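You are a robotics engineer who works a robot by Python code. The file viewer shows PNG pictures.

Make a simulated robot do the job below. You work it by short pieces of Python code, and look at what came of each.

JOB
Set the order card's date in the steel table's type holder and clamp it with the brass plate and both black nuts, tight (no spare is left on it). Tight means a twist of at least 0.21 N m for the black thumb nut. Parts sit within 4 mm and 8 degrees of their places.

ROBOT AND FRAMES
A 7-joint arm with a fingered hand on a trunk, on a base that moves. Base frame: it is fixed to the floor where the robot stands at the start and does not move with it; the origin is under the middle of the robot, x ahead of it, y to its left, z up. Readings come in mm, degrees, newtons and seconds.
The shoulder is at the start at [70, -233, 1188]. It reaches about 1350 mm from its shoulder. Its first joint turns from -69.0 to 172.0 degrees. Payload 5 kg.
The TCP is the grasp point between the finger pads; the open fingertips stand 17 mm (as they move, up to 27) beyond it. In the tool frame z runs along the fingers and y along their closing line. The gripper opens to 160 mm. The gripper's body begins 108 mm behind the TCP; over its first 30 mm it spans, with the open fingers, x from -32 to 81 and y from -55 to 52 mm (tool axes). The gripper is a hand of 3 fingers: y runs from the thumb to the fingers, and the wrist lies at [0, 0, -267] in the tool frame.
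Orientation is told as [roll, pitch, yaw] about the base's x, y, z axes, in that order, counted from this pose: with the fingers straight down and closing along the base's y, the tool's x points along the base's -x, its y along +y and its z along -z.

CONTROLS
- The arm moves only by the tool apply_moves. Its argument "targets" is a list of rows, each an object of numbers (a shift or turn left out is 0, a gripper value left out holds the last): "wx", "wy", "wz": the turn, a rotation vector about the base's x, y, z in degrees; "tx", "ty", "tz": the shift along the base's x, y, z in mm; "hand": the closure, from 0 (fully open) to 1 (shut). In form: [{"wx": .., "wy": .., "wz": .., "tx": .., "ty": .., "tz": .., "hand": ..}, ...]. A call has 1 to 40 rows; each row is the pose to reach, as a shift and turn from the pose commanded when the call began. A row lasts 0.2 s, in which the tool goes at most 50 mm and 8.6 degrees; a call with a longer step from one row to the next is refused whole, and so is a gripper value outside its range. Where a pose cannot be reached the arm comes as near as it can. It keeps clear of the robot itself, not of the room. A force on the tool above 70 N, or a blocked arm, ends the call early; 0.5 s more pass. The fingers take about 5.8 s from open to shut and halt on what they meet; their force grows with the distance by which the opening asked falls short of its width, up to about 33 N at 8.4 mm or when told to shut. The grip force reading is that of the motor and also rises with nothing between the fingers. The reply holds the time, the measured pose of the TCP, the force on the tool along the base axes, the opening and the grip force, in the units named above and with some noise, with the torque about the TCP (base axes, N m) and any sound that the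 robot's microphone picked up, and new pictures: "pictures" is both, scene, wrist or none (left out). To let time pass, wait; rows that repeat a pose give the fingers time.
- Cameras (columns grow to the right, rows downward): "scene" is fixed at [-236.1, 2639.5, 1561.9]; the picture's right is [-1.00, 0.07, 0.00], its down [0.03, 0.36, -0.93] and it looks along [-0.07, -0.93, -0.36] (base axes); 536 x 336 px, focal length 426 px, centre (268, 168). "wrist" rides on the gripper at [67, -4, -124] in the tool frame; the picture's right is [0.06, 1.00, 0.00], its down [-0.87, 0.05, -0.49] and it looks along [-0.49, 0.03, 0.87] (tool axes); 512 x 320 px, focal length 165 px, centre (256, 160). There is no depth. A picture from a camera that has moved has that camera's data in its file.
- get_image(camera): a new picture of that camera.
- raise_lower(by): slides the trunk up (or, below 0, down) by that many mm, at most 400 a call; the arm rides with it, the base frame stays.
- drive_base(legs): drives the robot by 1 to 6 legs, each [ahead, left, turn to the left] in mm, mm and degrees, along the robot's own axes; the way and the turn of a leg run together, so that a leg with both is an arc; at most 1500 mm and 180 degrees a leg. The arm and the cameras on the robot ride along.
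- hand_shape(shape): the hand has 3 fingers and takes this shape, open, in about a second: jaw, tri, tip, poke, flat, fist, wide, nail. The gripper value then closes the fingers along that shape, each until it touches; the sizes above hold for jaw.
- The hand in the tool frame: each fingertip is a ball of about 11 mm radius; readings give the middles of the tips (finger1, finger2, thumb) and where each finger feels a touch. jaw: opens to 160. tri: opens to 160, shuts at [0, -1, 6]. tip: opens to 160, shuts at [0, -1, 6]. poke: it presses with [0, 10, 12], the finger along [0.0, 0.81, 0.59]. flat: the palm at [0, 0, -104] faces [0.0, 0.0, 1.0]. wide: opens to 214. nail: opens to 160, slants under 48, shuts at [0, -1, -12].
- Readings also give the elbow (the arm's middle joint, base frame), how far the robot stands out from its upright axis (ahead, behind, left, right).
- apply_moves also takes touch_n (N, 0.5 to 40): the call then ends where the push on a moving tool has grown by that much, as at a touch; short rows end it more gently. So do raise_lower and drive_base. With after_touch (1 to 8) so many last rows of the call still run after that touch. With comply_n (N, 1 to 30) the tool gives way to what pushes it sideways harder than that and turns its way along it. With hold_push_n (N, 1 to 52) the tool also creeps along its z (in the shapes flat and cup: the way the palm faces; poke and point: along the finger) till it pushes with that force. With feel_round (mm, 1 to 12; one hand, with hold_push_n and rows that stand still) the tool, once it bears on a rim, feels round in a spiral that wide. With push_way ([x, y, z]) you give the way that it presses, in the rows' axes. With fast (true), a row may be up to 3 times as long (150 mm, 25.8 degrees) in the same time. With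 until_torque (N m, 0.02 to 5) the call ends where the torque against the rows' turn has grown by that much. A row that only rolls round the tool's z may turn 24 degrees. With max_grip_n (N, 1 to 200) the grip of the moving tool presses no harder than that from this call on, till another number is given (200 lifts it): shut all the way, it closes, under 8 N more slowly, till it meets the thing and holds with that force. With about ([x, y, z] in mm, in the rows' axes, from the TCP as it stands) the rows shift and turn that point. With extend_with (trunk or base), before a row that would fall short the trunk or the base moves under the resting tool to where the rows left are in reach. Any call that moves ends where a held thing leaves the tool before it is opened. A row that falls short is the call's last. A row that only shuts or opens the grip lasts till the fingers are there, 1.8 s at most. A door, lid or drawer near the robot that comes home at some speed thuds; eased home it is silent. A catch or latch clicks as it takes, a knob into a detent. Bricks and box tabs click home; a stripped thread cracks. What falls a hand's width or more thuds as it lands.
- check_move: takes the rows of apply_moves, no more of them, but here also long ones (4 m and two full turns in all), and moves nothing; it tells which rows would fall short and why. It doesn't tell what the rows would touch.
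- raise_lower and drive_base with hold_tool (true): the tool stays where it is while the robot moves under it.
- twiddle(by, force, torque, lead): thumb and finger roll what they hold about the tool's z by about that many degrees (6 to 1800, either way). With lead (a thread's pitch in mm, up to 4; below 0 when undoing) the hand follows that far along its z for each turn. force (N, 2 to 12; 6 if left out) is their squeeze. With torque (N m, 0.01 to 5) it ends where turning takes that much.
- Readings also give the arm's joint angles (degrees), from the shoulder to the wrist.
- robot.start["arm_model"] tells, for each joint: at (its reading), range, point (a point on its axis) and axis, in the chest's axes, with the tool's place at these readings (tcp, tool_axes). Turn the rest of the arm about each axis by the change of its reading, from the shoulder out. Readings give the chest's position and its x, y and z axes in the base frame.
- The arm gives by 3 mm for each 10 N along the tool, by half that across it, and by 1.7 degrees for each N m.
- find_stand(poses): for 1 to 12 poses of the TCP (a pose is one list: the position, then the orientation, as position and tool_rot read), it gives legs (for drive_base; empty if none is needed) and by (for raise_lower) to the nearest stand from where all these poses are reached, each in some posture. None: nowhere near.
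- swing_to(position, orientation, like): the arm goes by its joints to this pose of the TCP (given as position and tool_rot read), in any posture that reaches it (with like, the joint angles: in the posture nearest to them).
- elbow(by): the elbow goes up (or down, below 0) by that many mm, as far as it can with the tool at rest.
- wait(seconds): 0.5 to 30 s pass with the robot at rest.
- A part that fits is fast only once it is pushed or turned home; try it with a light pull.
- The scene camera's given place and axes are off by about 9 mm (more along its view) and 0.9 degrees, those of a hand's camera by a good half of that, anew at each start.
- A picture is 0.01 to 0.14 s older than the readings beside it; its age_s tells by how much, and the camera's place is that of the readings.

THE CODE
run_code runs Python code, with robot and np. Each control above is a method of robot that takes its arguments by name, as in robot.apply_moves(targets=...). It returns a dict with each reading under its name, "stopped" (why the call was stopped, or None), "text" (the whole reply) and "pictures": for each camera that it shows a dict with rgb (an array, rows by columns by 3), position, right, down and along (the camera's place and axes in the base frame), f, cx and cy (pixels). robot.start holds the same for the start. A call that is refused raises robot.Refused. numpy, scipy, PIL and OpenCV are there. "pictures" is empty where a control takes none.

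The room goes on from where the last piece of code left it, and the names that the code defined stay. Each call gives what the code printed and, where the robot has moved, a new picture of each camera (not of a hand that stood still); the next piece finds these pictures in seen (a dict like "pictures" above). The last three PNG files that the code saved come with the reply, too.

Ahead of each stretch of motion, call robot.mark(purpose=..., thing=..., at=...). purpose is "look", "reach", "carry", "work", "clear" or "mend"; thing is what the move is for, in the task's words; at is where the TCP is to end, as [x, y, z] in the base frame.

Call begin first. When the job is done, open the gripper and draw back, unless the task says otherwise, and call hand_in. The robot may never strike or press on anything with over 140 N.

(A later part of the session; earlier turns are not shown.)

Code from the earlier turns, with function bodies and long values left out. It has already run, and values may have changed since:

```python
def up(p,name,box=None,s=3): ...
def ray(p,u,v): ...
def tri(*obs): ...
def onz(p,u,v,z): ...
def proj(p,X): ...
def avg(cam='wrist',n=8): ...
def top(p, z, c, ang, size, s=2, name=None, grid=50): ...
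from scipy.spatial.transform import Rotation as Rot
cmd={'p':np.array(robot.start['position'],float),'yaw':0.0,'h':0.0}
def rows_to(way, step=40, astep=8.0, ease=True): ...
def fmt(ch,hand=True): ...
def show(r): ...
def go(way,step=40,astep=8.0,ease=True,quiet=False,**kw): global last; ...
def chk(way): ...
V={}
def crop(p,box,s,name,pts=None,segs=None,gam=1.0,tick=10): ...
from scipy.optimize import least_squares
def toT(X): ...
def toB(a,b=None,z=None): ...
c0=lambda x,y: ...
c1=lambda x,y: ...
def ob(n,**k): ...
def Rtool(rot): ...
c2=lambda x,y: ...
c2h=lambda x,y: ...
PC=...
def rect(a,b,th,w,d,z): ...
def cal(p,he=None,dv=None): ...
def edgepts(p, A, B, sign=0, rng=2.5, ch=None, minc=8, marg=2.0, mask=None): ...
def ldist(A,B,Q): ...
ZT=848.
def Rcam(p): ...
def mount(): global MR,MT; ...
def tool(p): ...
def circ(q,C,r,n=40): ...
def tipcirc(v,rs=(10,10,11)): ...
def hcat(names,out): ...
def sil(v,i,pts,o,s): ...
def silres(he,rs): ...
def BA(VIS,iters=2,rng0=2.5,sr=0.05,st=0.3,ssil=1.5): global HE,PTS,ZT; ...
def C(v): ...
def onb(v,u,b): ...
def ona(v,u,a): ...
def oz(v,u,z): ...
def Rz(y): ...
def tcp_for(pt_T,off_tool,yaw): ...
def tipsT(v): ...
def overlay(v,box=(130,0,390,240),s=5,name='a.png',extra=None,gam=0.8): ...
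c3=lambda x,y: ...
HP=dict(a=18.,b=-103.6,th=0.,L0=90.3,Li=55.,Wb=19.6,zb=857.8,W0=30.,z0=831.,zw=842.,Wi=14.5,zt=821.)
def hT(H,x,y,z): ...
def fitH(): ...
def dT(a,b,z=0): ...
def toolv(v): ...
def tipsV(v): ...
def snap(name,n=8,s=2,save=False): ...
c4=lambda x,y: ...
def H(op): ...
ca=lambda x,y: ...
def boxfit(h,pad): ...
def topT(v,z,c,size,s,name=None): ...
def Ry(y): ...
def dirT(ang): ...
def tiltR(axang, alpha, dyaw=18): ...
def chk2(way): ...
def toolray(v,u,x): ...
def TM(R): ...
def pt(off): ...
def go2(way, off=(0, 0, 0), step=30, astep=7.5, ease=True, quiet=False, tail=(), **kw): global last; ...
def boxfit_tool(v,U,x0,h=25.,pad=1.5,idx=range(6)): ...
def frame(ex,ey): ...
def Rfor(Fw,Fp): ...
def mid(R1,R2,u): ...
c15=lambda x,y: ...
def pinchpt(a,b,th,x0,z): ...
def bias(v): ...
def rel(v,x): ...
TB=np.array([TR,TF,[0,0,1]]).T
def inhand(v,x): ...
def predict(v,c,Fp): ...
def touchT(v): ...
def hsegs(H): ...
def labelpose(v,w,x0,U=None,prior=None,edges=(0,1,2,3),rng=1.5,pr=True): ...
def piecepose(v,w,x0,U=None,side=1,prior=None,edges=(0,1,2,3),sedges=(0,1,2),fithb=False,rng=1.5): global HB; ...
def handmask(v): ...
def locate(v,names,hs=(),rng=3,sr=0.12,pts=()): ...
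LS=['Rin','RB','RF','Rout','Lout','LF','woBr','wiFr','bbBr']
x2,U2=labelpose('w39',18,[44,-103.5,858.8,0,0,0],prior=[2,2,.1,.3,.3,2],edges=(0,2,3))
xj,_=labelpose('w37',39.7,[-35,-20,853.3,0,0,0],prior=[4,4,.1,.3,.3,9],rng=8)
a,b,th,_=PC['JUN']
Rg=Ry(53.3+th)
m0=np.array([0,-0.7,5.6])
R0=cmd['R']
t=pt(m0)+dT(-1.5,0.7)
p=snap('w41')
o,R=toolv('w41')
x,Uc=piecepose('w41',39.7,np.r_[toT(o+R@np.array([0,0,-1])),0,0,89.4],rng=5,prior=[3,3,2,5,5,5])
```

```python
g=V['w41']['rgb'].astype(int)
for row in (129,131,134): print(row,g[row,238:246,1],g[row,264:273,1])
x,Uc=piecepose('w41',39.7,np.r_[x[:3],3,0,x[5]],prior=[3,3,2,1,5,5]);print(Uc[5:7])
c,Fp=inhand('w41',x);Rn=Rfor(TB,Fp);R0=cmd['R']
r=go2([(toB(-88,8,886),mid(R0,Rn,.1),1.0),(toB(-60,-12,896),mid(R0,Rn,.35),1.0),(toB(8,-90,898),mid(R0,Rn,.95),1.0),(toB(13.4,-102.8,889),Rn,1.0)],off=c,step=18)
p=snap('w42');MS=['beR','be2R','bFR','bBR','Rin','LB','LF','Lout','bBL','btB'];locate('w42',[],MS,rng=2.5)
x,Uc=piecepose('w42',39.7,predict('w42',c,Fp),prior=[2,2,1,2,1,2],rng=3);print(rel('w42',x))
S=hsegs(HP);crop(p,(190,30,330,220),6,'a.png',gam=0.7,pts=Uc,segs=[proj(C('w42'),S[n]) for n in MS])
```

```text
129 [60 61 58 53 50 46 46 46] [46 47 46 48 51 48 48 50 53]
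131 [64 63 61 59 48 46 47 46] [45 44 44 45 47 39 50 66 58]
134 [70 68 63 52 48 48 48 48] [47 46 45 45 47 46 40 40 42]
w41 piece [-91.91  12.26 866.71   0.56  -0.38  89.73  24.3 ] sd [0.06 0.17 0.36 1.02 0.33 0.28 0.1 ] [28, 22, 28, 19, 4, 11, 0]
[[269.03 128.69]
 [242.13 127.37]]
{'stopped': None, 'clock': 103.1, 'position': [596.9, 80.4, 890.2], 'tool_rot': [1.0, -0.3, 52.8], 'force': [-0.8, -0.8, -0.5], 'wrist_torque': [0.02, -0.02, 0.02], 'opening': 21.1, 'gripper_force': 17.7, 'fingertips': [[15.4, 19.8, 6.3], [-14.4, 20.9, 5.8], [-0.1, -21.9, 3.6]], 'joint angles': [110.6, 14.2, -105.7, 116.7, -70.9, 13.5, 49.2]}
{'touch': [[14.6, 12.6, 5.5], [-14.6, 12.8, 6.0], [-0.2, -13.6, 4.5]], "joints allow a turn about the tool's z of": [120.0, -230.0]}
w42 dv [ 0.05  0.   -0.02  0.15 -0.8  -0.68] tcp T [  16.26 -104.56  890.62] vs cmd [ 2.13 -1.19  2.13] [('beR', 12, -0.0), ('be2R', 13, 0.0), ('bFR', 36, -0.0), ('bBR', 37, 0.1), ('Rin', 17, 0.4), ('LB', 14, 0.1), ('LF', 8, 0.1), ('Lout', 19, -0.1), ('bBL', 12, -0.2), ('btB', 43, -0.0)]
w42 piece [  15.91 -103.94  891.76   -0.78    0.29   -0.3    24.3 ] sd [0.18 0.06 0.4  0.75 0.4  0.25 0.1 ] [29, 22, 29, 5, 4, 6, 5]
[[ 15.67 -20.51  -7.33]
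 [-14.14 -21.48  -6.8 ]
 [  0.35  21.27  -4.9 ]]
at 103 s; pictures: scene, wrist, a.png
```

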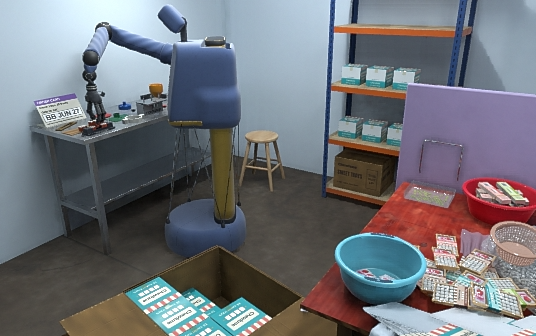

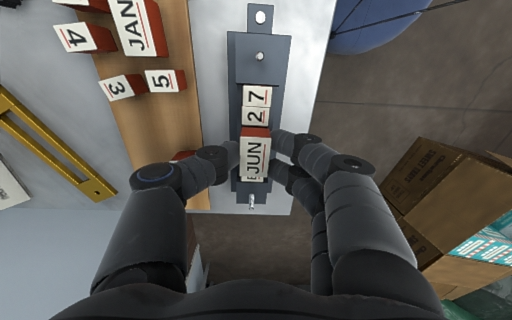

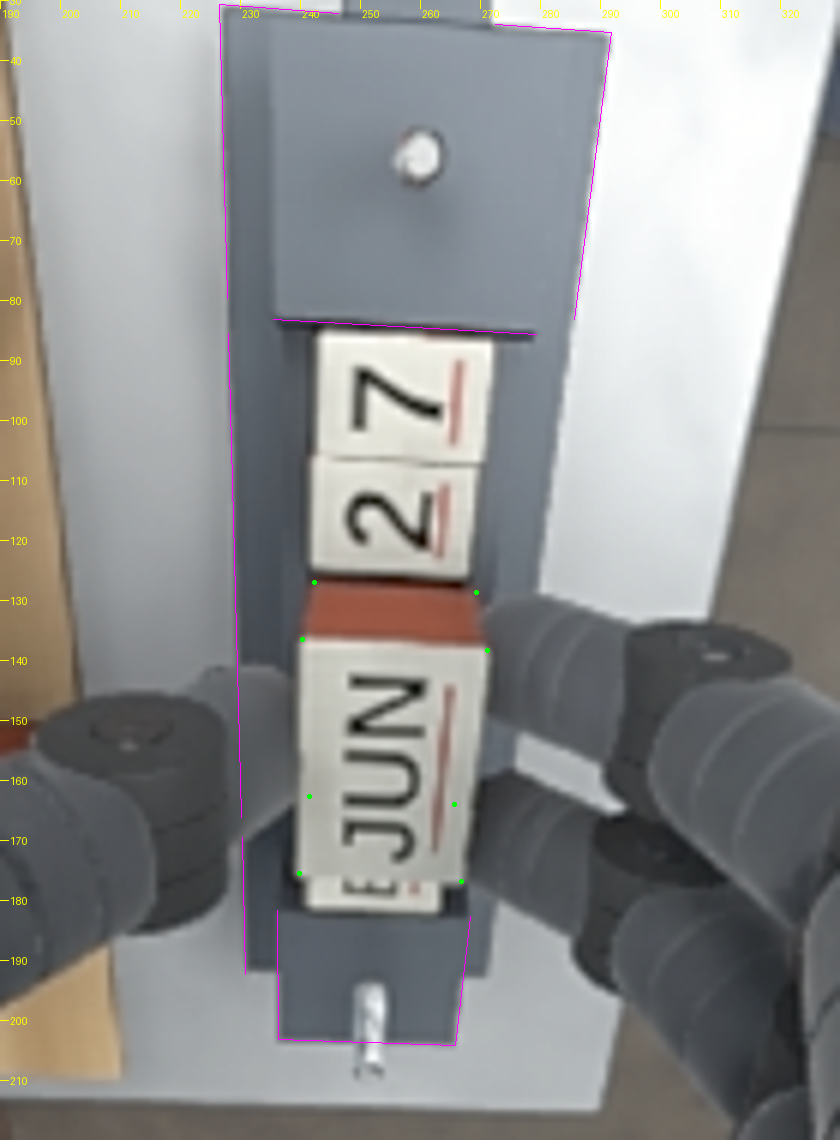

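```python
r=go2([(pt(c)+dT(-1.6,0,-4.8),None,1.0)],off=c,step=3,touch_n=4,ease=False)
p=snap('w43');locate('w43',[],MS,rng=2.5)
x,Uc=piecepose('w43',39.7,predict('w43',c,Fp),prior=[2,2,1,2,1,2],rng=3)
x2,U2=labelpose('w43',18,[44,-103.5,858.8,0,0,0],prior=[2,2,.1,.3,.3,2],edges=(0,2,3))
crop(p,(220,90,295,200),9,'a.png',gam=0.7,pts=Uc)
```

```text
{'stopped': None, 'clock': 103.8, 'position': [598.2, 81.7, 884.6], 'tool_rot': [1.0, -0.1, 52.9], 'force': [-0.1, -0.1, 0.3], 'wrist_torque': [0.0, 0.03, -0.04], 'opening': 21.1, 'gripper_force': 18.1, 'fingertips': [[15.4, 19.8, 6.3], [-14.4, 20.9, 5.8], [-0.1, -21.9, 3.6]], 'joint angles': [110.2, 13.9, -105.9, 116.4, -70.8, 13.1, 49.1]}
{'touch': [[14.9, 12.9, 5.7], [-14.7, 13.0, 6.3], [-0.8, -12.9, 5.3]], "joints allow a turn about the tool's z of": [120.0, -230.0]}
w43 dv [ 0.06 -0.    0.04  0.74 -0.87 -0.57] tcp T [  14.39 -105.28  885.08] vs cmd [ 1.86 -1.91  1.39] [('beR', 13, -0.1), ('be2R', 13, 0.1), ('bFR', 38, -0.1), ('bBR', 39, -0.0), ('Rin', 18, 0.5), ('LB', 14, 0.0), ('LF', 8, -0.0), ('Lout', 21, -0.2), ('bBL', 13, -0.2), ('btB', 44, 0.0)]
w43 piece [  14.15 -104.65  886.48   -0.8     0.18   -0.16   24.31] sd [0.18 0.06 0.4  0.76 0.34 0.25 0.1 ] [29, 22, 29, 7, 4, 12, 5]
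w43 label [  44.58 -103.57  858.79    0.     -0.      0.09] sd [0.1  0.08 0.1  0.3  0.3  0.63] [12, 12, 18]
at 104 s; pictures: scene, wrist, a.png
```

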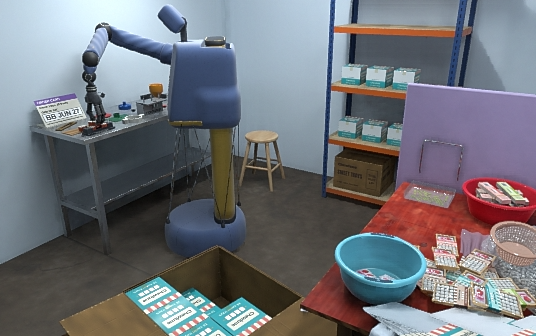

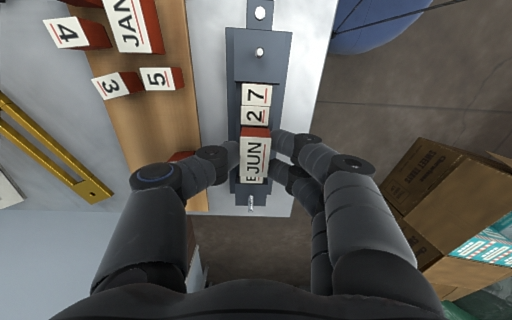

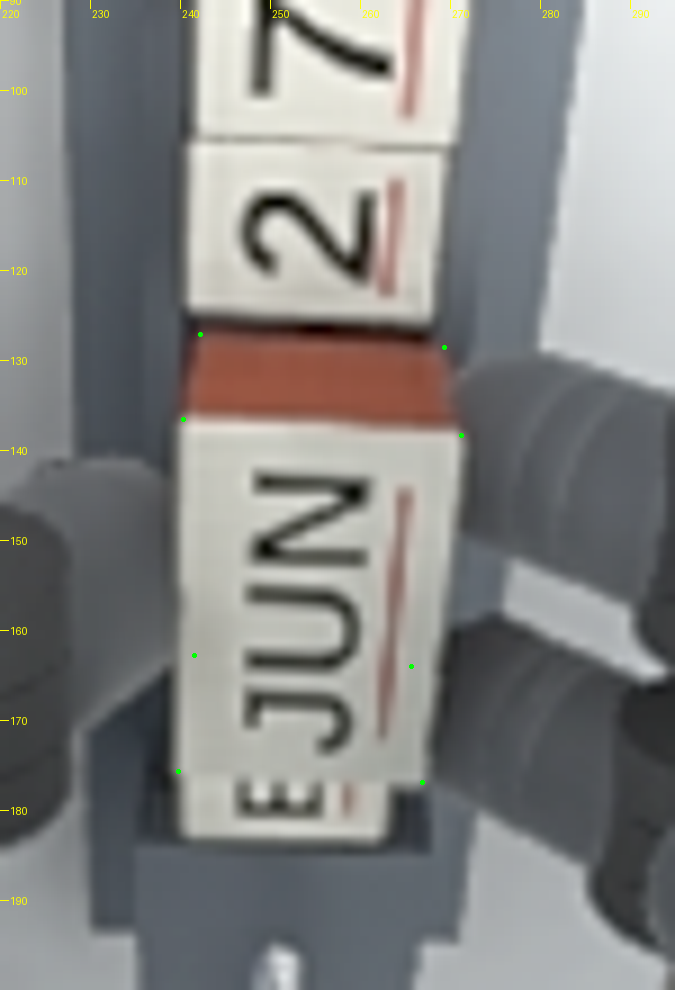

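```python
q0=pt(c)
r=go2([(q0+dT(0,0.6,-5),None,1.0),(q0+dT(0,0.6,-26),None,1.0)],off=c,step=2.5,touch_n=5,ease=False)
p=snap('w44');locate('w44',[],MS,rng=2.5)
x,Uc=labelpose('w44',39.7,predict('w44',c,Fp),prior=[2,2,1,2,1,2],edges=(0,1,2));print(tipsV('w44'),np.array(r['force'])@TB)
crop(p,(210,85,305,205),8,'a.png',gam=0.7,pts=Uc)
```

```text
{'stopped': "stopped in row 11: the force on the tool changed by as much as was asked; the commanded pose now lies on the row's line, as far along as the tool got", 'clock': 106.6, 'position': [599.4, 81.6, 861.2], 'tool_rot': [1.0, -0.1, 52.9], 'force': [0.3, 0.3, 1.2], 'wrist_torque': [0.0, 0.03, 0.03], 'opening': 21.3, 'gripper_force': 17.9, 'fingertips': [[15.4, 19.8, 6.3], [-14.4, 20.9, 5.8], [-0.1, -21.9, 3.6]], 'joint angles': [108.5, 13.7, -106.8, 116.0, -70.3, 11.2, 48.7]}
{'touch': [[15.0, 13.1, 6.9], [-15.0, 13.1, 6.2], [-0.2, -13.7, 5.1]], "joints allow a turn about the tool's z of": [120.0, -230.0], 'stopped in row 11': "the force on the tool changed by as much as was asked; the commanded pose now lies on the row's line, as far along as the tool got"}
w44 dv [ 0.11 -0.    0.04  0.77  0.26 -1.32] tcp T [  13.6  -104.29  862.73] vs cmd [ 1.07 -1.53  1.53] [('beR', 15, -0.1), ('be2R', 16, -0.0), ('bFR', 44, -0.1), ('bBR', 45, 0.0), ('Rin', 12, 0.6), ('LB', 16, -0.0), ('LF', 10, 0.1), ('Lout', 22, -0.2), ('bBL', 17, -0.0), ('btB', 44, 0.1)]
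w44 label [  13.2  -103.67  863.44   -0.85   -0.4    -0.07] sd [0.24 0.06 0.46 1.33 1.   0.27] [28, 22, 28]
[[  28.84 -124.33  856.81]
 [  -0.96 -125.21  857.43]
 [  13.64  -82.48  858.65]] [-0.42  0.06  1.2 ]
at 107 s; pictures: scene, wrist, a.png
```

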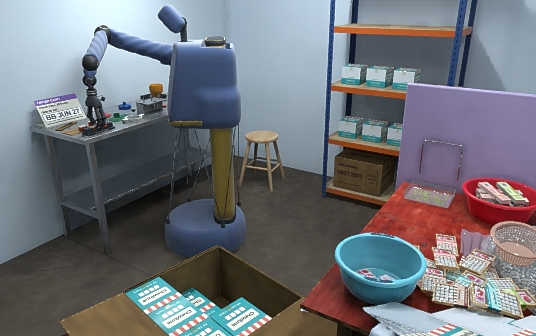

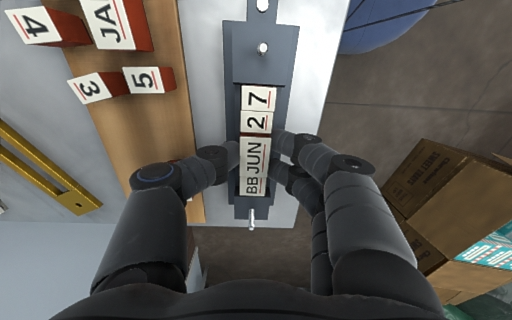

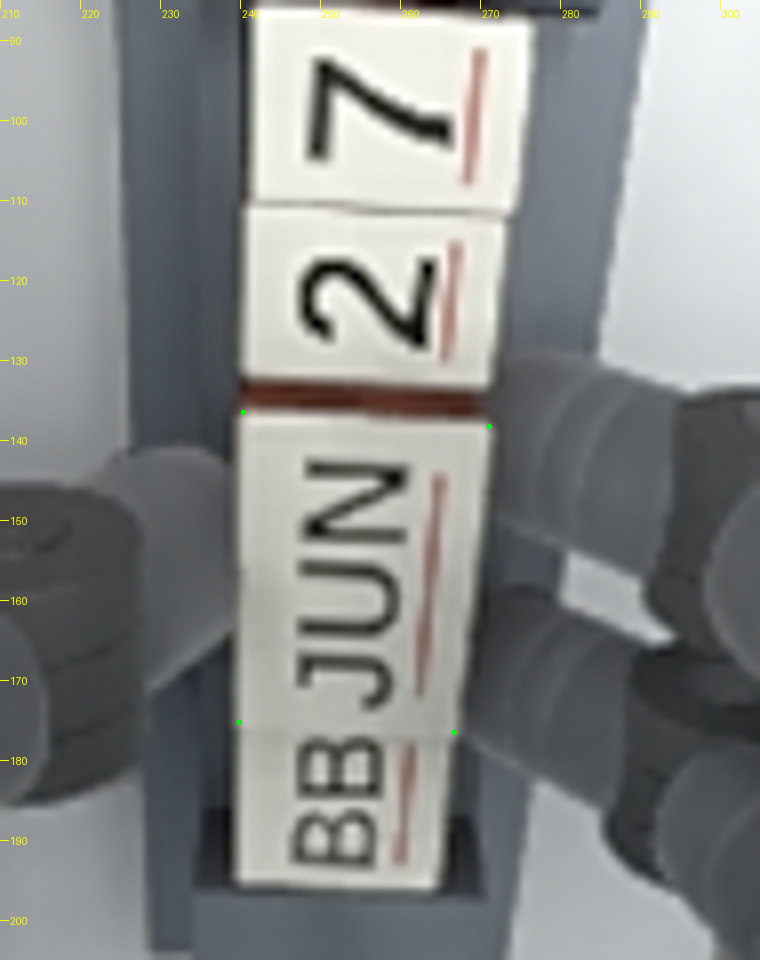

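```python
robot.mark(purpose='clear',thing='type piece JUN',at=toB(10,-60,912).tolist())
r=go2([(pt(c)+dT(0.8,0,-0.5),None,1.0)],off=c,tail=(H(36),),quiet=True)
r=go2([(cmd['p']+[0,0,22],None,None),(toB(10,-60,912),Ry(58),H(55))],step=16)
p=snap('w45');locate('w45',[],['Rin','RB','RF','Rout','LB','LF','Lout','bbB','beR','be2R'],rng=2.5)
for n,w,a,e in (('BB',27.7,-20.9,(0,2,3)),('JUN',39.7,14,(0,1,2)),('2',18,44.4,(0,2,3)),('7',18,62.4,(0,1,2))):
    x,_=labelpose('w45',w,[a,-104,858.8,0,0,0],prior=[2,2,3,1,1,2],edges=e)
topT('w45',858.8,(18,-104),(220,90),6,'a.png')
```

```text
{'stopped': None, 'clock': 109.5, 'position': [635.5, 57.0, 912.8], 'tool_rot': [0.2, -0.1, 57.9], 'force': [0.6, 0.4, 0.4], 'wrist_torque': [-0.01, 0.0, 0.01], 'opening': 53.6, 'gripper_force': 0.0, 'fingertips': [[14.8, 38.1, 7.4], [-14.7, 37.8, 6.8], [0.2, -39.3, 5.1]], 'joint angles': [113.8, 15.9, -107.8, 113.8, -70.6, 16.3, 39.4]}
{"joints allow a turn about the tool's z of": [130.0, -220.0]}
w45 dv [ 0.04  0.04 -0.04  0.23 -0.98 -1.38] tcp T [ 12.34 -60.87 914.2 ] vs cmd [ 2.34 -0.87  2.2 ] [('Rin', 18, -1.3), ('RB', 32, 0.1), ('RF', 32, -0.0), ('Rout', 24, 0.3), ('LB', 10, 0.1), ('LF', 5, 0.1), ('Lout', 15, -0.0), ('bbB', 56, 0.0), ('beR', 10, -0.3), ('be2R', 10, -0.1)]
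w45 label [ -20.99 -103.73  858.74   -0.05   -0.     -0.66] sd [1.16 0.43 1.75 0.96 0.99 1.07] [3, 12, 6]
w45 label [  13.7  -103.75  858.31    0.06   -0.01   -0.2 ] sd [0.47 0.42 1.71 0.95 0.98 0.53] [5, 15, 22]
w45 label [  44.85 -103.8   858.46   -0.     -0.03   -0.44] sd [0.39 0.42 1.47 0.95 0.99 0.83] [10, 10, 15]
w45 label [  62.56 -104.33  859.     -0.01    0.03    0.17] sd [0.13 0.41 1.43 0.96 0.98 0.65] [11, 17, 11]
at 109 s; pictures: scene, wrist, a.png
```

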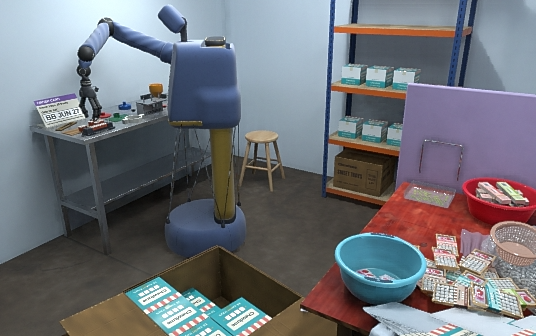

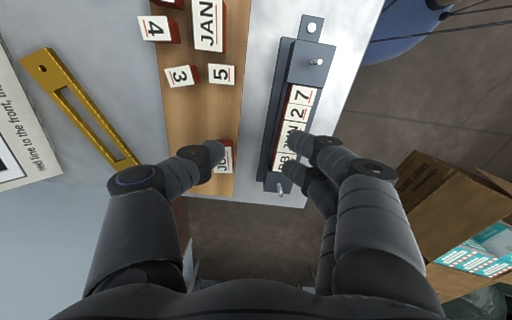

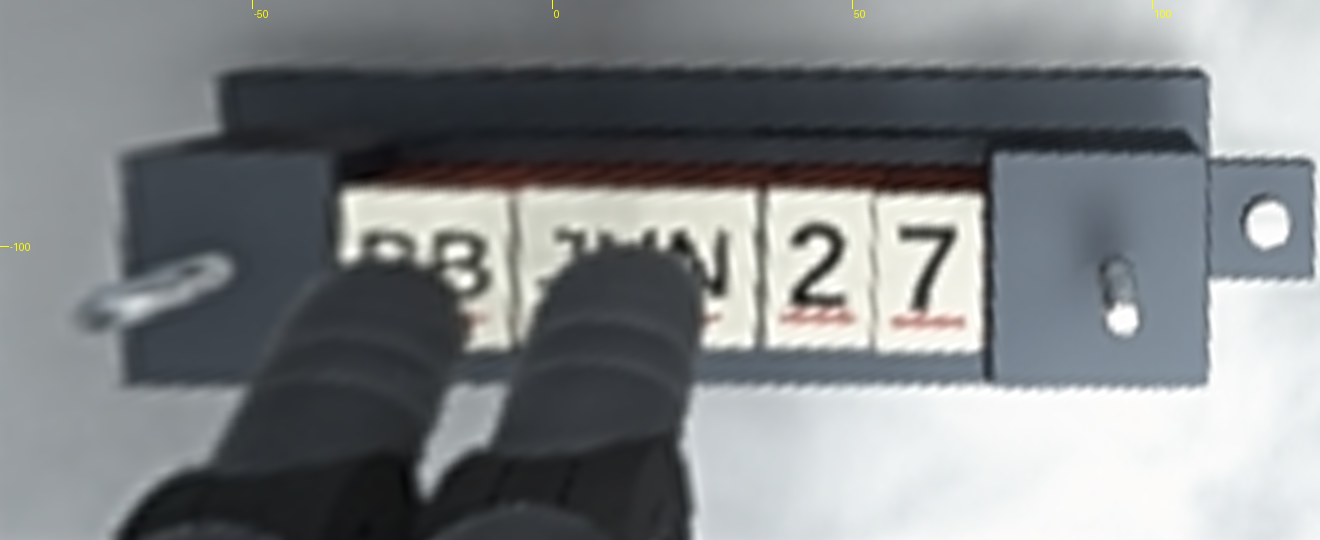

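```python
print('card',toT(tri((C('w15'),598/2,32/2),(C('w7'),1425/3,717/3))[0]),toT(tri((C('w15'),582/2,178/2),(C('w7'),1197/3,597/3))[0]))
topT('w45',826.5,(-20,157),(240,160),5,'a.png');topT('w15',826.5,(-20,157),(240,160),5,'b.png')
print(oz('w45',(42.5,67.5),826.5),oz('w36',(140,155),826.5))
print('nut2',tri((C('w15'),868/2,262/2),(C('w7'),822/3,835/3)),toT(tri((C('w15'),868/2,262/2),(C('w7'),822/3,835/3))[0]))
print('nut1',toT(tri((C('w14'),185+869/7,75+237/7),(C('w1'),460/3,40/3),(C('w4'),*c4(1217,1055)),(C('w20'),308.3,82.6))[0]))
```

```text
card [161.67 267.18 896.8 ] [171.48 222.73 824.3 ]
[ 46.81 191.54 826.5 ] [-78.32 128.83 826.5 ]
nut2 (array([ 492.3, -396.9,  830.2]), [1.9, 1.9]) [460.43  96.62 830.2 ]
nut1 [125.37 118.77 838.8 ]
at 109 s; pictures: a.png, b.png
```

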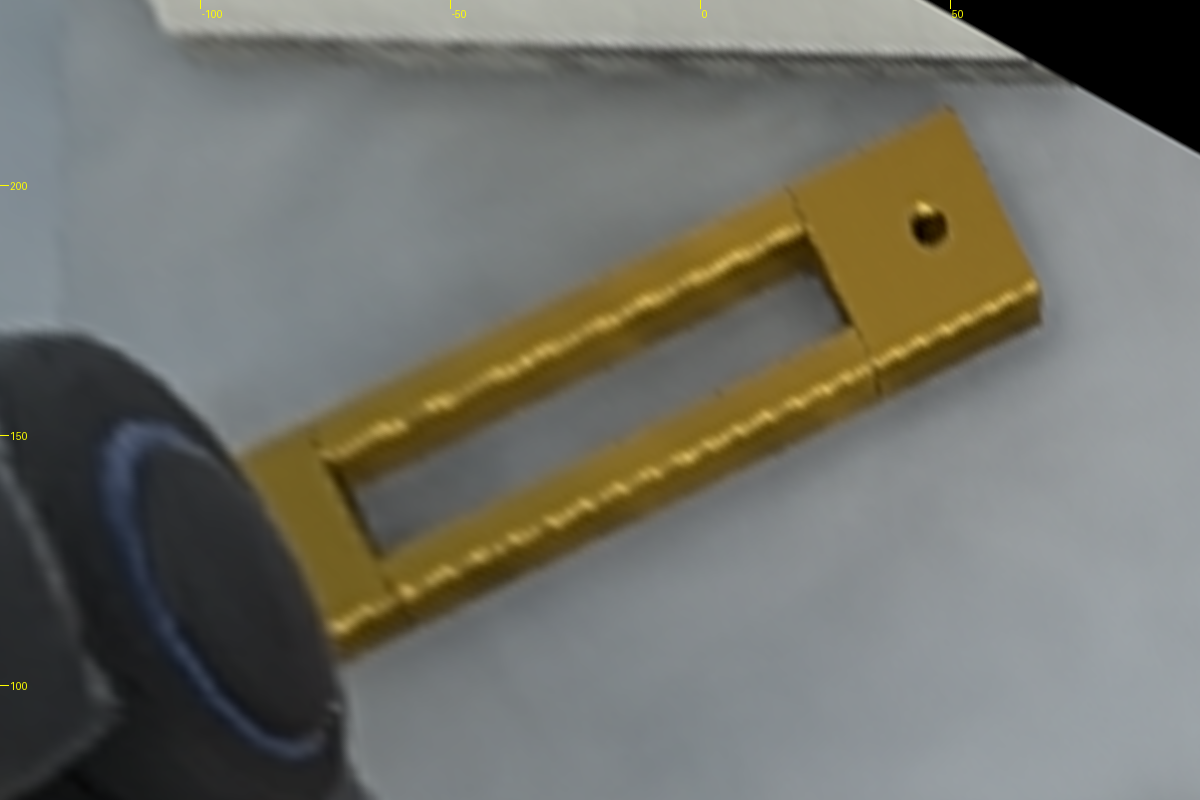

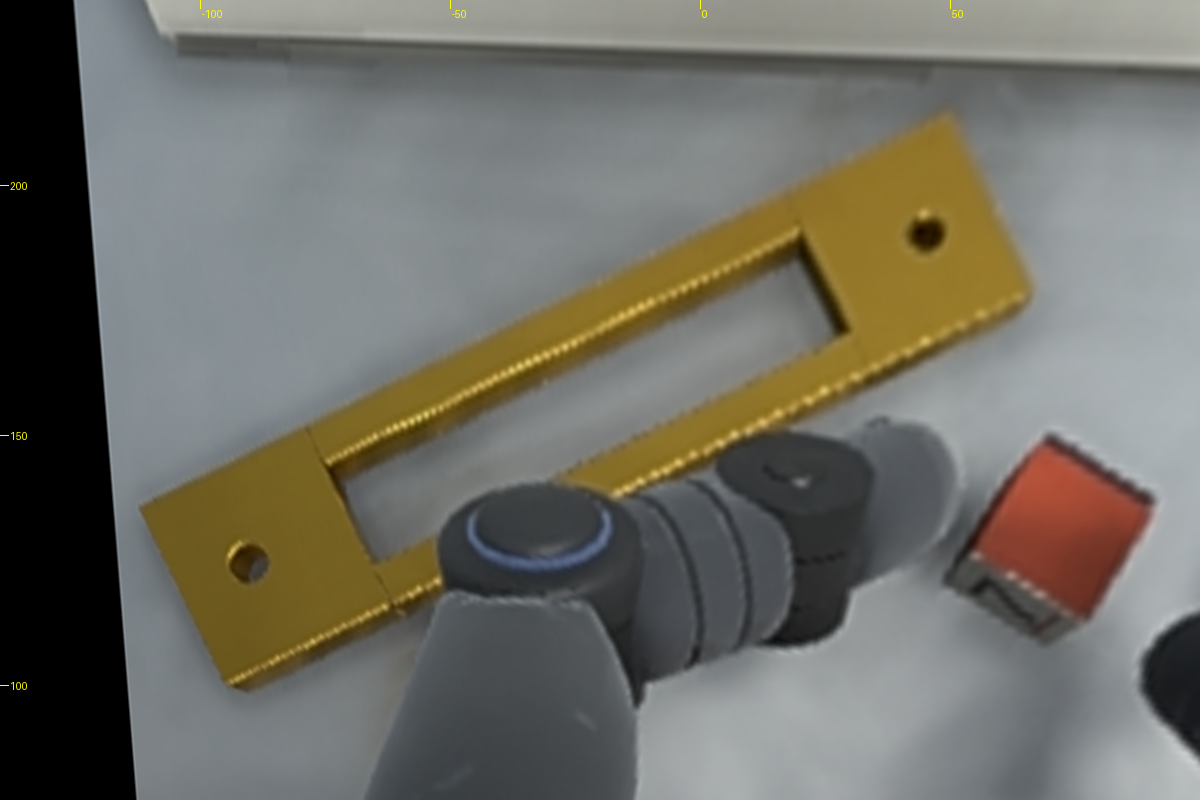

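```python
robot.mark(purpose='reach',thing='brass plate',at=toB(-22.3,157.7,835).tolist())
last=robot.hand_shape(shape='nail');show(last);cmd['h']=H(last['opening']) if last['opening']<150 else 0.
r=go2([(toB(-18,130,895),Ry(76),H(66)),(toB(-22.8,158.5,862),Ry(79.3),H(47))],step=25)
p=snap('w46',save=True);print(tipsV('w46'))
crop(p,(170,100,350,210),7,'a.png',gam=0.6,pts=tipcirc('w46',(10.45,10.45,11.6)))
```

```text
{'stopped': None, 'clock': 110.4, 'position': [635.6, 56.9, 912.9], 'tool_rot': [0.1, -0.1, 57.9], 'force': [0.3, 0.2, 0.0], 'wrist_torque': [0.0, 0.0, 0.02], 'opening': 159.6, 'gripper_force': 0.1, 'fingertips': [[14.9, 89.4, 7.4], [-15.3, 87.6, 6.6], [0.2, -91.3, 5.9]], 'joint angles': [113.8, 15.9, -107.8, 113.8, -70.7, 16.3, 39.5]}
{'stopped': None, 'clock': 115.1, 'position': [829.2, -45.1, 862.4], 'tool_rot': [0.1, -0.1, 78.9], 'force': [-0.5, -0.6, 0.7], 'wrist_torque': [0.01, 0.02, -0.01], 'opening': 48.0, 'gripper_force': 0.1, 'fingertips': [[15.3, 32.9, -11.8], [-15.4, 33.6, -11.7], [1.3, -35.3, -11.1]], 'joint angles': [111.4, 17.8, -120.1, 90.9, -66.4, 19.8, -7.1]}
{"joints allow a turn about the tool's z of": [180.0, -170.0]}
[[  4.75 133.89 874.33]
 [-22.63 119.99 874.35]
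 [-37.37 189.33 873.47]]
at 115 s; pictures: scene, wrist, w.png, a.png
```

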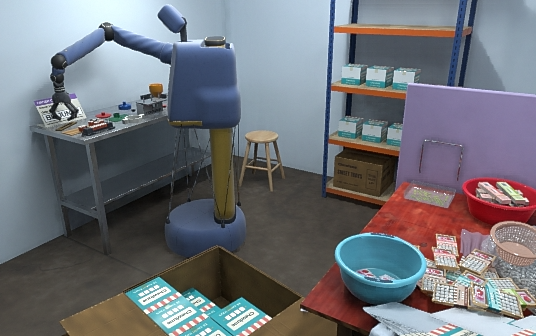

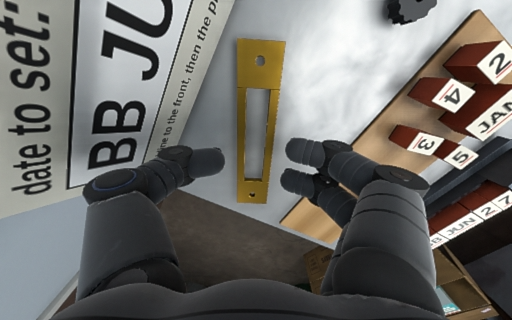

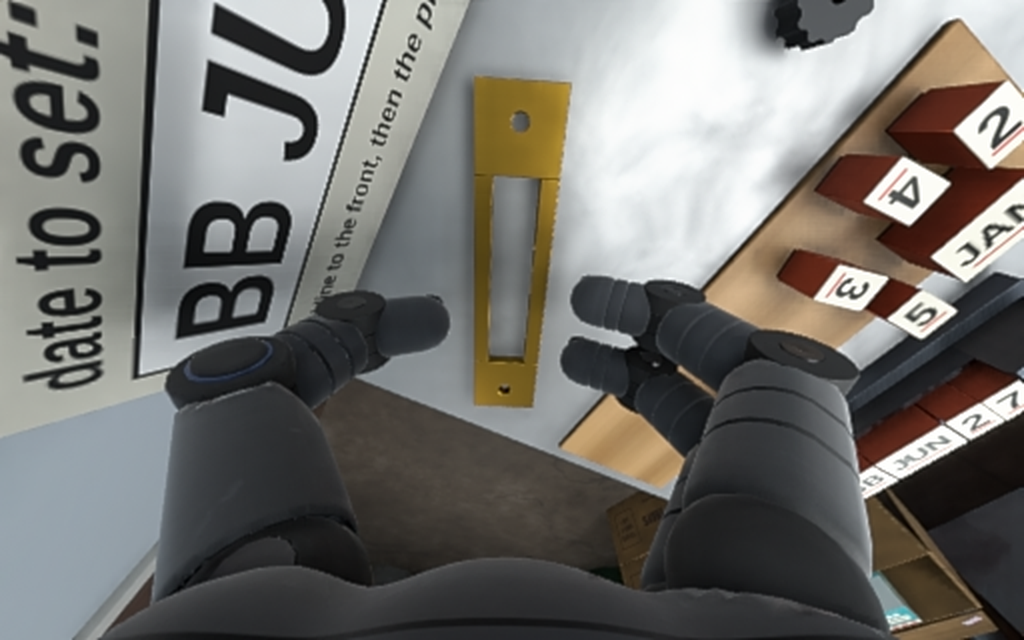

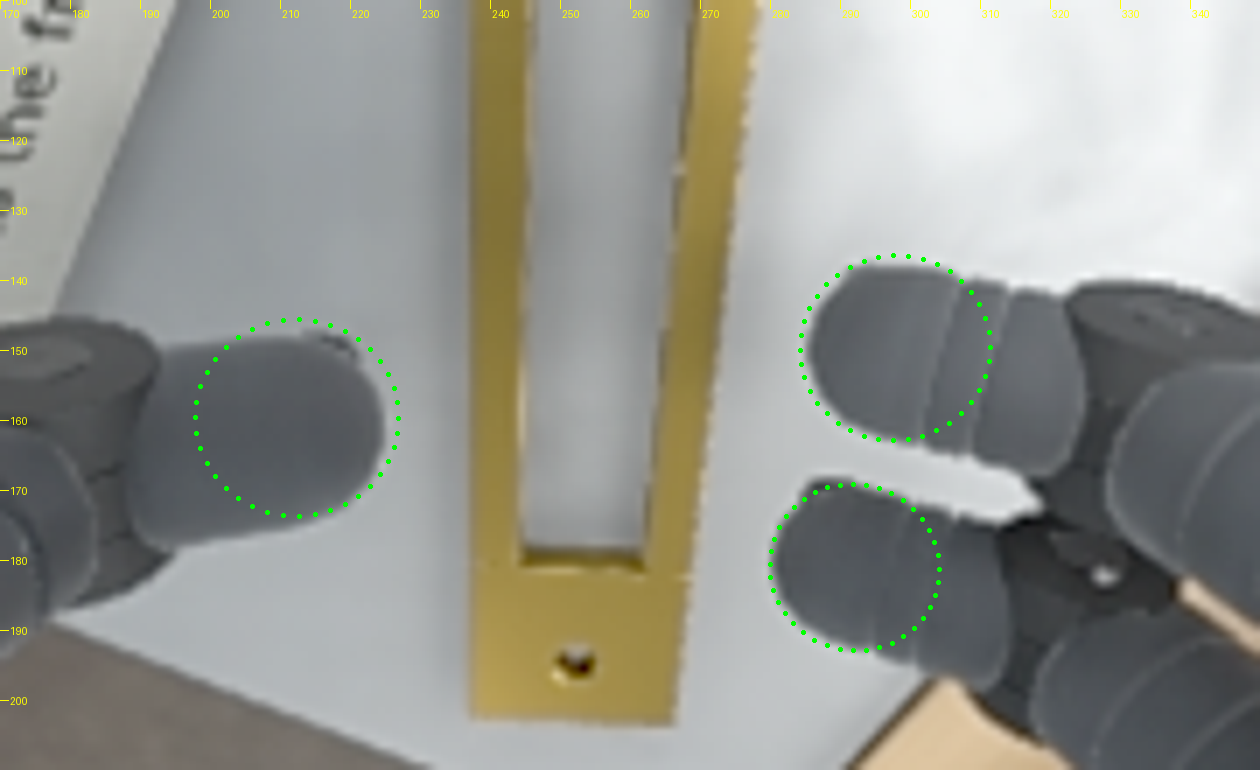

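```python
for u,xx in (((175,151.5),14),((158,154),14),((112,183),17),((83,190),17),((337,146),27),((352,149),27),((402,177),29),((430,184),29)): print(toolray('w46',u,xx))
# card plane from white box corners
cA=toT(tri((C('w46'),135/2,377/2),(C('w15'),48/2,88/2),(C('w2'),57/3,536/3))[0]);cB=toT(tri((C('w1'),331/3,459/3),(C('w2'),240/3,494/3))[0]);cC=toT(tri((C('w1'),226/3,490/3),(C('w2'),57/3,536/3),(C('w46'),135/2,377/2))[0])
cB2=toT(tri((C('w15'),48/2,88/2),(C('w2'),240/3,494/3),(C('w3'),1408/3,376/3))[0]);c0_=toT(tri((C('w15'),61/2,179/2),(C('w2'),330/3,490/3),(C('w3'),1303/3,318/3))[0])
print(c0_,cB,cB2,cC)
PL=dict(L=90.3,W=19.7,wl=53.,ww=9.7)
def platesegs(x,P=None):
    P=P or PL;L,W,wl,ww=P['L'],P['W'],P['wl'],P['ww'];R=Rot.from_euler('xyz',x[3:6],degrees=True).as_matrix()
    E={'F':((-L,-W),(L,-W)),'R':((L,-W),(L,W)),'B':((L,W),(-L,W)),'L':((-L,W),(-L,-W)),'wF':((wl,-ww),(-wl,-ww)),'wB':((-wl,ww),(wl,ww)),'wR':((wl,ww),(wl,-ww))}
    return {k:toB(np.c_[np.array(e),[0,0]]@R.T+x[:3]) for k,e in E.items()}
def platefit(v,x0,prior,edges=('F','R','B','L','wF','wB','wR'),dims=False,rng=3):
    x0=np.array(x0,float);ks=list(PL);x=np.r_[x0,[PL[k] for k in ks]];d0=x[6:].copy();q=C(v);mk=handmask(v)
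    for it in range(4):
        S=platesegs(x,dict(zip(ks,x[6:])));E=[(n,edgepts(V[v],*proj(q,S[n]),0,[rng,2,1.3,1.3][it],ch=[.3,.59,.11],minc=7,mask=mk)) for n in edges]
        def res(x):
            S=platesegs(x,dict(zip(ks,x[6:])));r=np.concatenate([ldist(*proj(q,S[n]),Q) for n,Q in E])/.5
            return np.r_[np.sign(r)*np.sqrt(np.log1p(r*r))*.7,(x[:6]-x0)/prior,(x[6:]-d0)/(2 if dims else .01)]
        s=least_squares(res,x);x=s.x
    if dims: PL.update(zip(ks,x[6:]))
    S=platesegs(x);print(v,'plate',x,'sd',np.sqrt(np.diag(np.linalg.inv(s.jac.T@s.jac)))[:6],[(n,len(Q),round(float(np.median(ldist(*proj(q,S[n]),Q))),1)) for n,Q in E if len(Q)])
    return x[:6]
def holes(x,dz=0): return np.array([[-75,0,dz],[75,0,dz]])@Rot.from_euler('xyz',x[3:6],degrees=True).as_matrix().T+x[:3]
xp=platefit('w46',[-22.3,157.7,826.5,0,0,26],[3,3,.01,.01,.01,3],dims=True);print(rel('w46',xp))
crop(V['w46'],(215,30,305,210),7,'a.png',gam=.7,pts=proj(C('w46'),toB(holes(xp))),segs=[proj(C('w46'),s) for s in platesegs(xp).values()])
```

```text
[ 14.   -58.37 -24.45]
[ 14.   -67.76 -29.58]
[ 17.   -70.12 -66.44]
[ 17.   -78.53 -72.38]
[ 27.    54.57 -27.02]
[ 27.    63.19 -30.58]
[ 29.    69.32 -65.04]
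[ 29.    78.83 -69.65]
[-108.21  232.02  824.3 ] [-96.96 249.39 853.5 ] [-95.61 247.9  853.8 ] [-94.33 272.3  899.6 ]
w46 plate [-23.81 156.88 826.5   -0.    -0.    25.83  90.66  19.91  53.38  11.35] sd [0.14 0.08 0.01 0.01 0.01 0.06] [('F', 133, 0.0), ('R', 37, 0.0), ('B', 118, -0.1), ('L', 21, 0.0), ('wF', 71, 0.5), ('wB', 74, -0.2), ('wR', 17, -0.1)]
[[ 15.69 -33.13  47.83]
 [-15.02 -33.71  47.85]
 [  1.94  35.12  46.97]]
at 115 s; pictures: a.png
```

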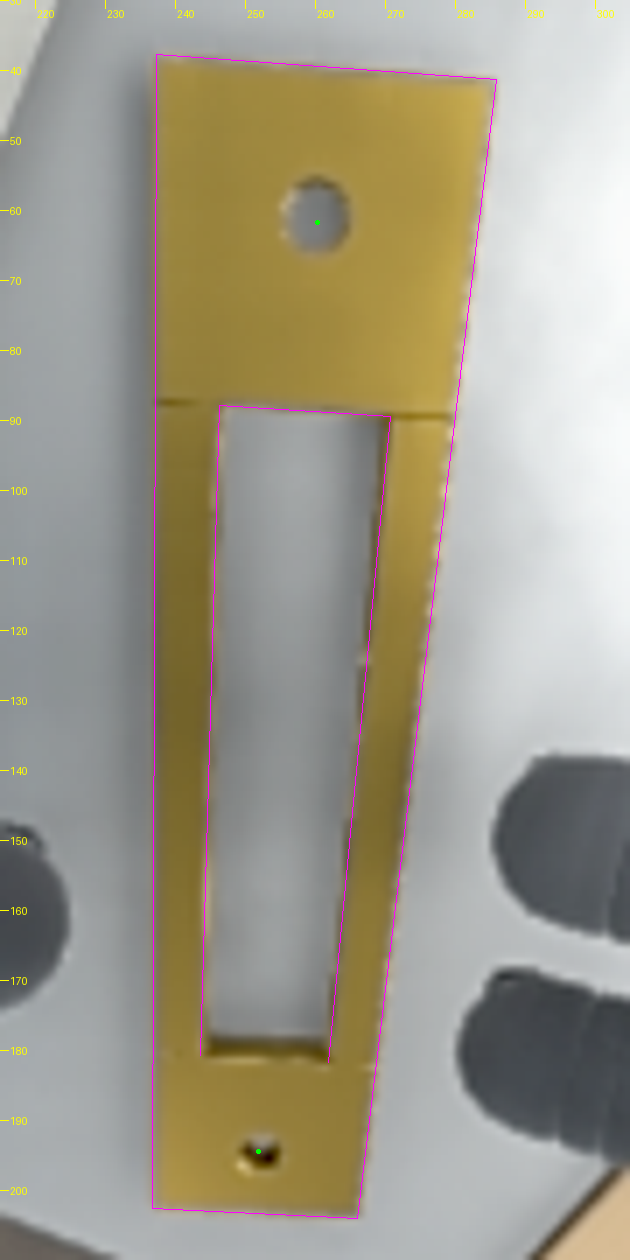

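```python
t=cmd['p']-dirT(25.8)*0.8-dirT(115.8)*0.5;t[2]=823.5
robot.mark(purpose='reach',thing='brass plate',at=[t[0],t[1],819])
r=go2([(t+[0,0,12],Ry(79.5),None),(t,None,None)],step=8,touch_n=4)
if not r['stopped']:
    r=go2([(None,None,None)],tail=(H(47),)*4,hold_push_n=3)
    print(r['text'])
p=snap('w47');print(tipsV('w47'),touchT('w47'));crop(p,(170,100,350,220),6,'a.png',gam=0.6)
```

```text
{'stopped': None, 'clock': 117.0, 'position': [829.1, -45.8, 825.4], 'tool_rot': [0.3, -0.1, 79.4], 'force': [0.5, 0.1, -0.3], 'wrist_torque': [-0.01, -0.01, 0.03], 'opening': 47.9, 'gripper_force': 0.2, 'fingertips': [[15.2, 34.2, -12.2], [-15.4, 33.6, -11.7], [-0.1, -35.6, -13.8]], 'joint angles': [108.8, 17.7, -120.6, 90.6, -65.1, 17.5, -7.5]}
{"joints allow a turn about the tool's z of": [180.0, -170.0]}
{'stopped': None, 'clock': 118.3, 'position': [829.9, -46.0, 819.0], 'tool_rot': [0.2, -0.2, 79.4], 'force': [-1.2, -0.9, 0.4], 'wrist_torque': [-0.02, -0.01, -0.02], 'opening': 47.9, 'gripper_force': 0.1, 'fingertips': [[15.2, 34.2, -12.2], [-15.4, 33.6, -11.7], [-0.1, -35.6, -13.8]], 'joint angles': [108.5, 17.7, -120.7, 90.6, -64.9, 17.2, -7.4]}
{'mean force': [0.26, 0.1, 0.07], "joints allow a turn about the tool's z of": [180.0, -170.0]}
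clock: 118.3
position: [829.9, -46.0, 819.0]
tool_rot: [0.2, -0.2, 79.4]
force: [-1.2, -0.9, 0.4]
mean force: [0.26, 0.1, 0.07]
wrist_torque: [-0.02, -0.01, -0.02]
opening: 47.9
gripper_force: 0.1
shape: nail
fingertips: [[15.2, 34.2, -12.2], [-15.4, 33.6, -11.7], [-0.1, -35.6, -13.8]]
joint angles: [108.5, 17.7, -120.7, 90.6, -64.9, 17.2, -7.4]
elbow: [594.2, -375.3, 1342.8]
joints allow a turn about the tool's z of: [180.0, -170.0]
trunk travel left (down, up): [-577.0, 363.0]
robot x, y, heading: [-0.3, 0.4, 0.0]
stands out: [924.0, 280.0, 280.0, 471.0]
chest position: [6.4, -2.9, 1187.4]
chest axes: [[1.0, 0.0, -0.0053], [0.0, 1.0, 0.0026], [0.0053, -0.0026, 1.0]]
[[  6.63 132.67 832.31]
 [-21.12 119.76 831.93]
 [-37.79 188.66 833.61]] []
at 118 s; pictures: scene, wrist, a.png
```

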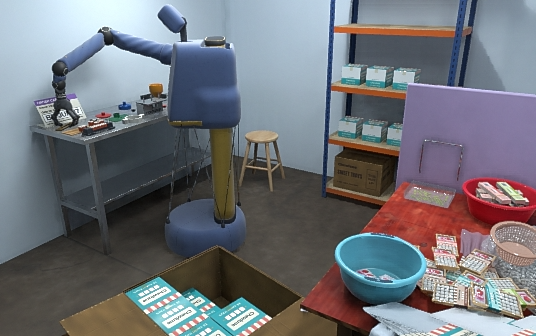

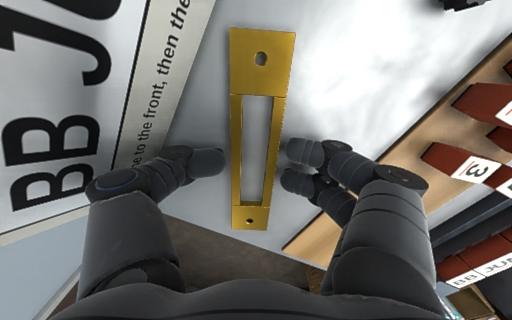

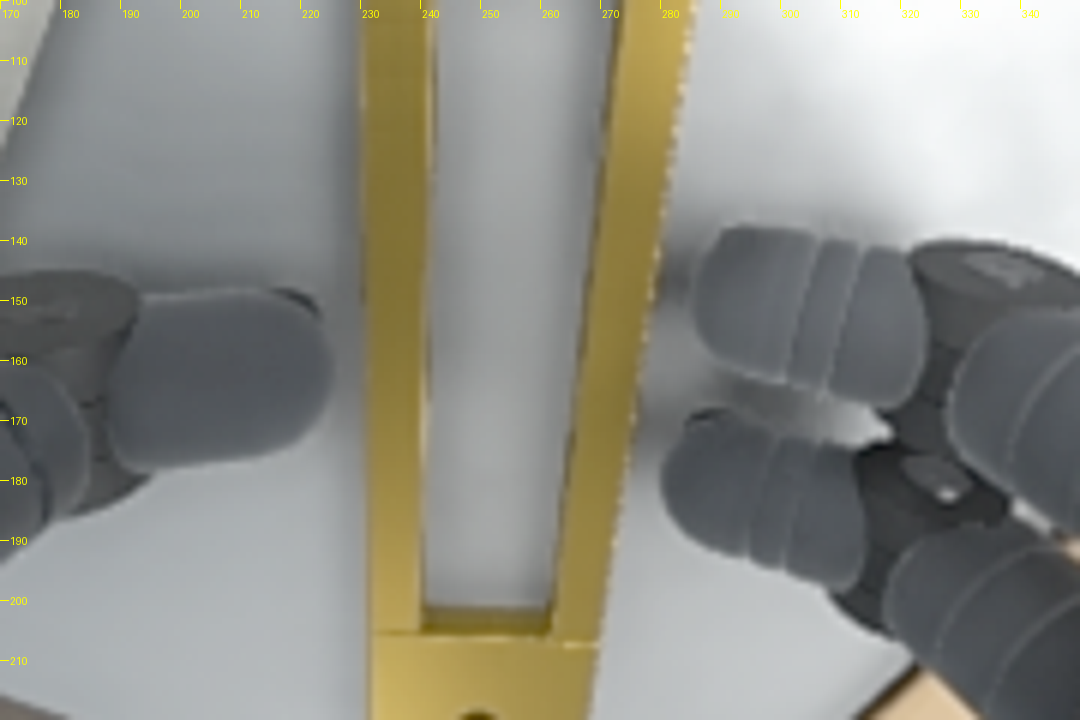

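```python
r=go2([(None,None,None)],tail=(H(47),)*3,hold_push_n=3)
r=go2([(None,None,None)],tail=(1.0,),hold_push_n=3,max_grip_n=10)
p=snap('w48');print(tipsV('w48'),touchT('w48'));crop(p,(170,100,350,220),6,'a.png',gam=0.6)
xp=platefit('w48',xp,[3,3,3,3,3,3],rng=4,edges=('F','R','B','L','wR'));print(rel('w48',xp))
```

```text
{'stopped': None, 'clock': 119.0, 'position': [828.8, -45.4, 818.9], 'tool_rot': [0.3, -0.2, 79.4], 'force': [-0.7, 0.3, 2.4], 'wrist_torque': [0.02, -0.01, 0.0], 'opening': 48.1, 'gripper_force': 0.0, 'fingertips': [[15.2, 34.2, -12.2], [-15.4, 33.6, -11.7], [-0.1, -35.6, -13.8]], 'joint angles': [108.4, 17.6, -120.7, 90.5, -64.9, 17.1, -7.5]}
{'mean force': [-0.32, -0.27, 1.64], 'touch': [[18.6, 27.7, -0.9], [-12.9, 27.5, -0.7], [1.9, -33.3, -1.1]], "joints allow a turn about the tool's z of": [180.0, -170.0]}
{'stopped': None, 'clock': 120.5, 'position': [828.9, -45.1, 818.7], 'tool_rot': [0.2, -0.1, 79.4], 'force': [-0.6, 0.8, 2.7], 'wrist_torque': [0.0, -0.02, -0.01], 'opening': 34.8, 'gripper_force': 10.2, 'fingertips': [[15.0, 26.3, -12.2], [-14.7, 26.9, -12.3], [-0.3, -29.1, -12.9]], 'joint angles': [108.4, 17.6, -120.7, 90.5, -64.9, 17.1, -7.4]}
{'touch': [[15.1, 19.5, -9.0], [-15.2, 18.9, -9.3], [-0.4, -21.3, -8.9]], "joints allow a turn about the tool's z of": [180.0, -170.0]}
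[[  1.58 139.02 831.75]
 [-24.81 125.39 831.97]
 [-36.58 182.   832.28]] [array([ -1.34, 145.15, 828.52]), array([-28.79, 132.33, 828.94]), array([-33.24, 174.94, 828.31])]
w48 plate [-23.92 156.85 827.27   0.36  -0.18  26.03  90.66  19.91  53.38  11.35] sd [0.07 0.09 0.17 1.   0.12 0.06] [('F', 129, -0.0), ('R', 53, -0.0), ('B', 93, -0.1), ('L', 24, 0.1), ('wR', 23, -0.2)]
[[ 15.1  -27.18   4.6 ]
 [-14.6  -27.85   4.93]
 [ -0.32  28.19   4.84]]
at 121 s; pictures: scene, wrist, a.png
```

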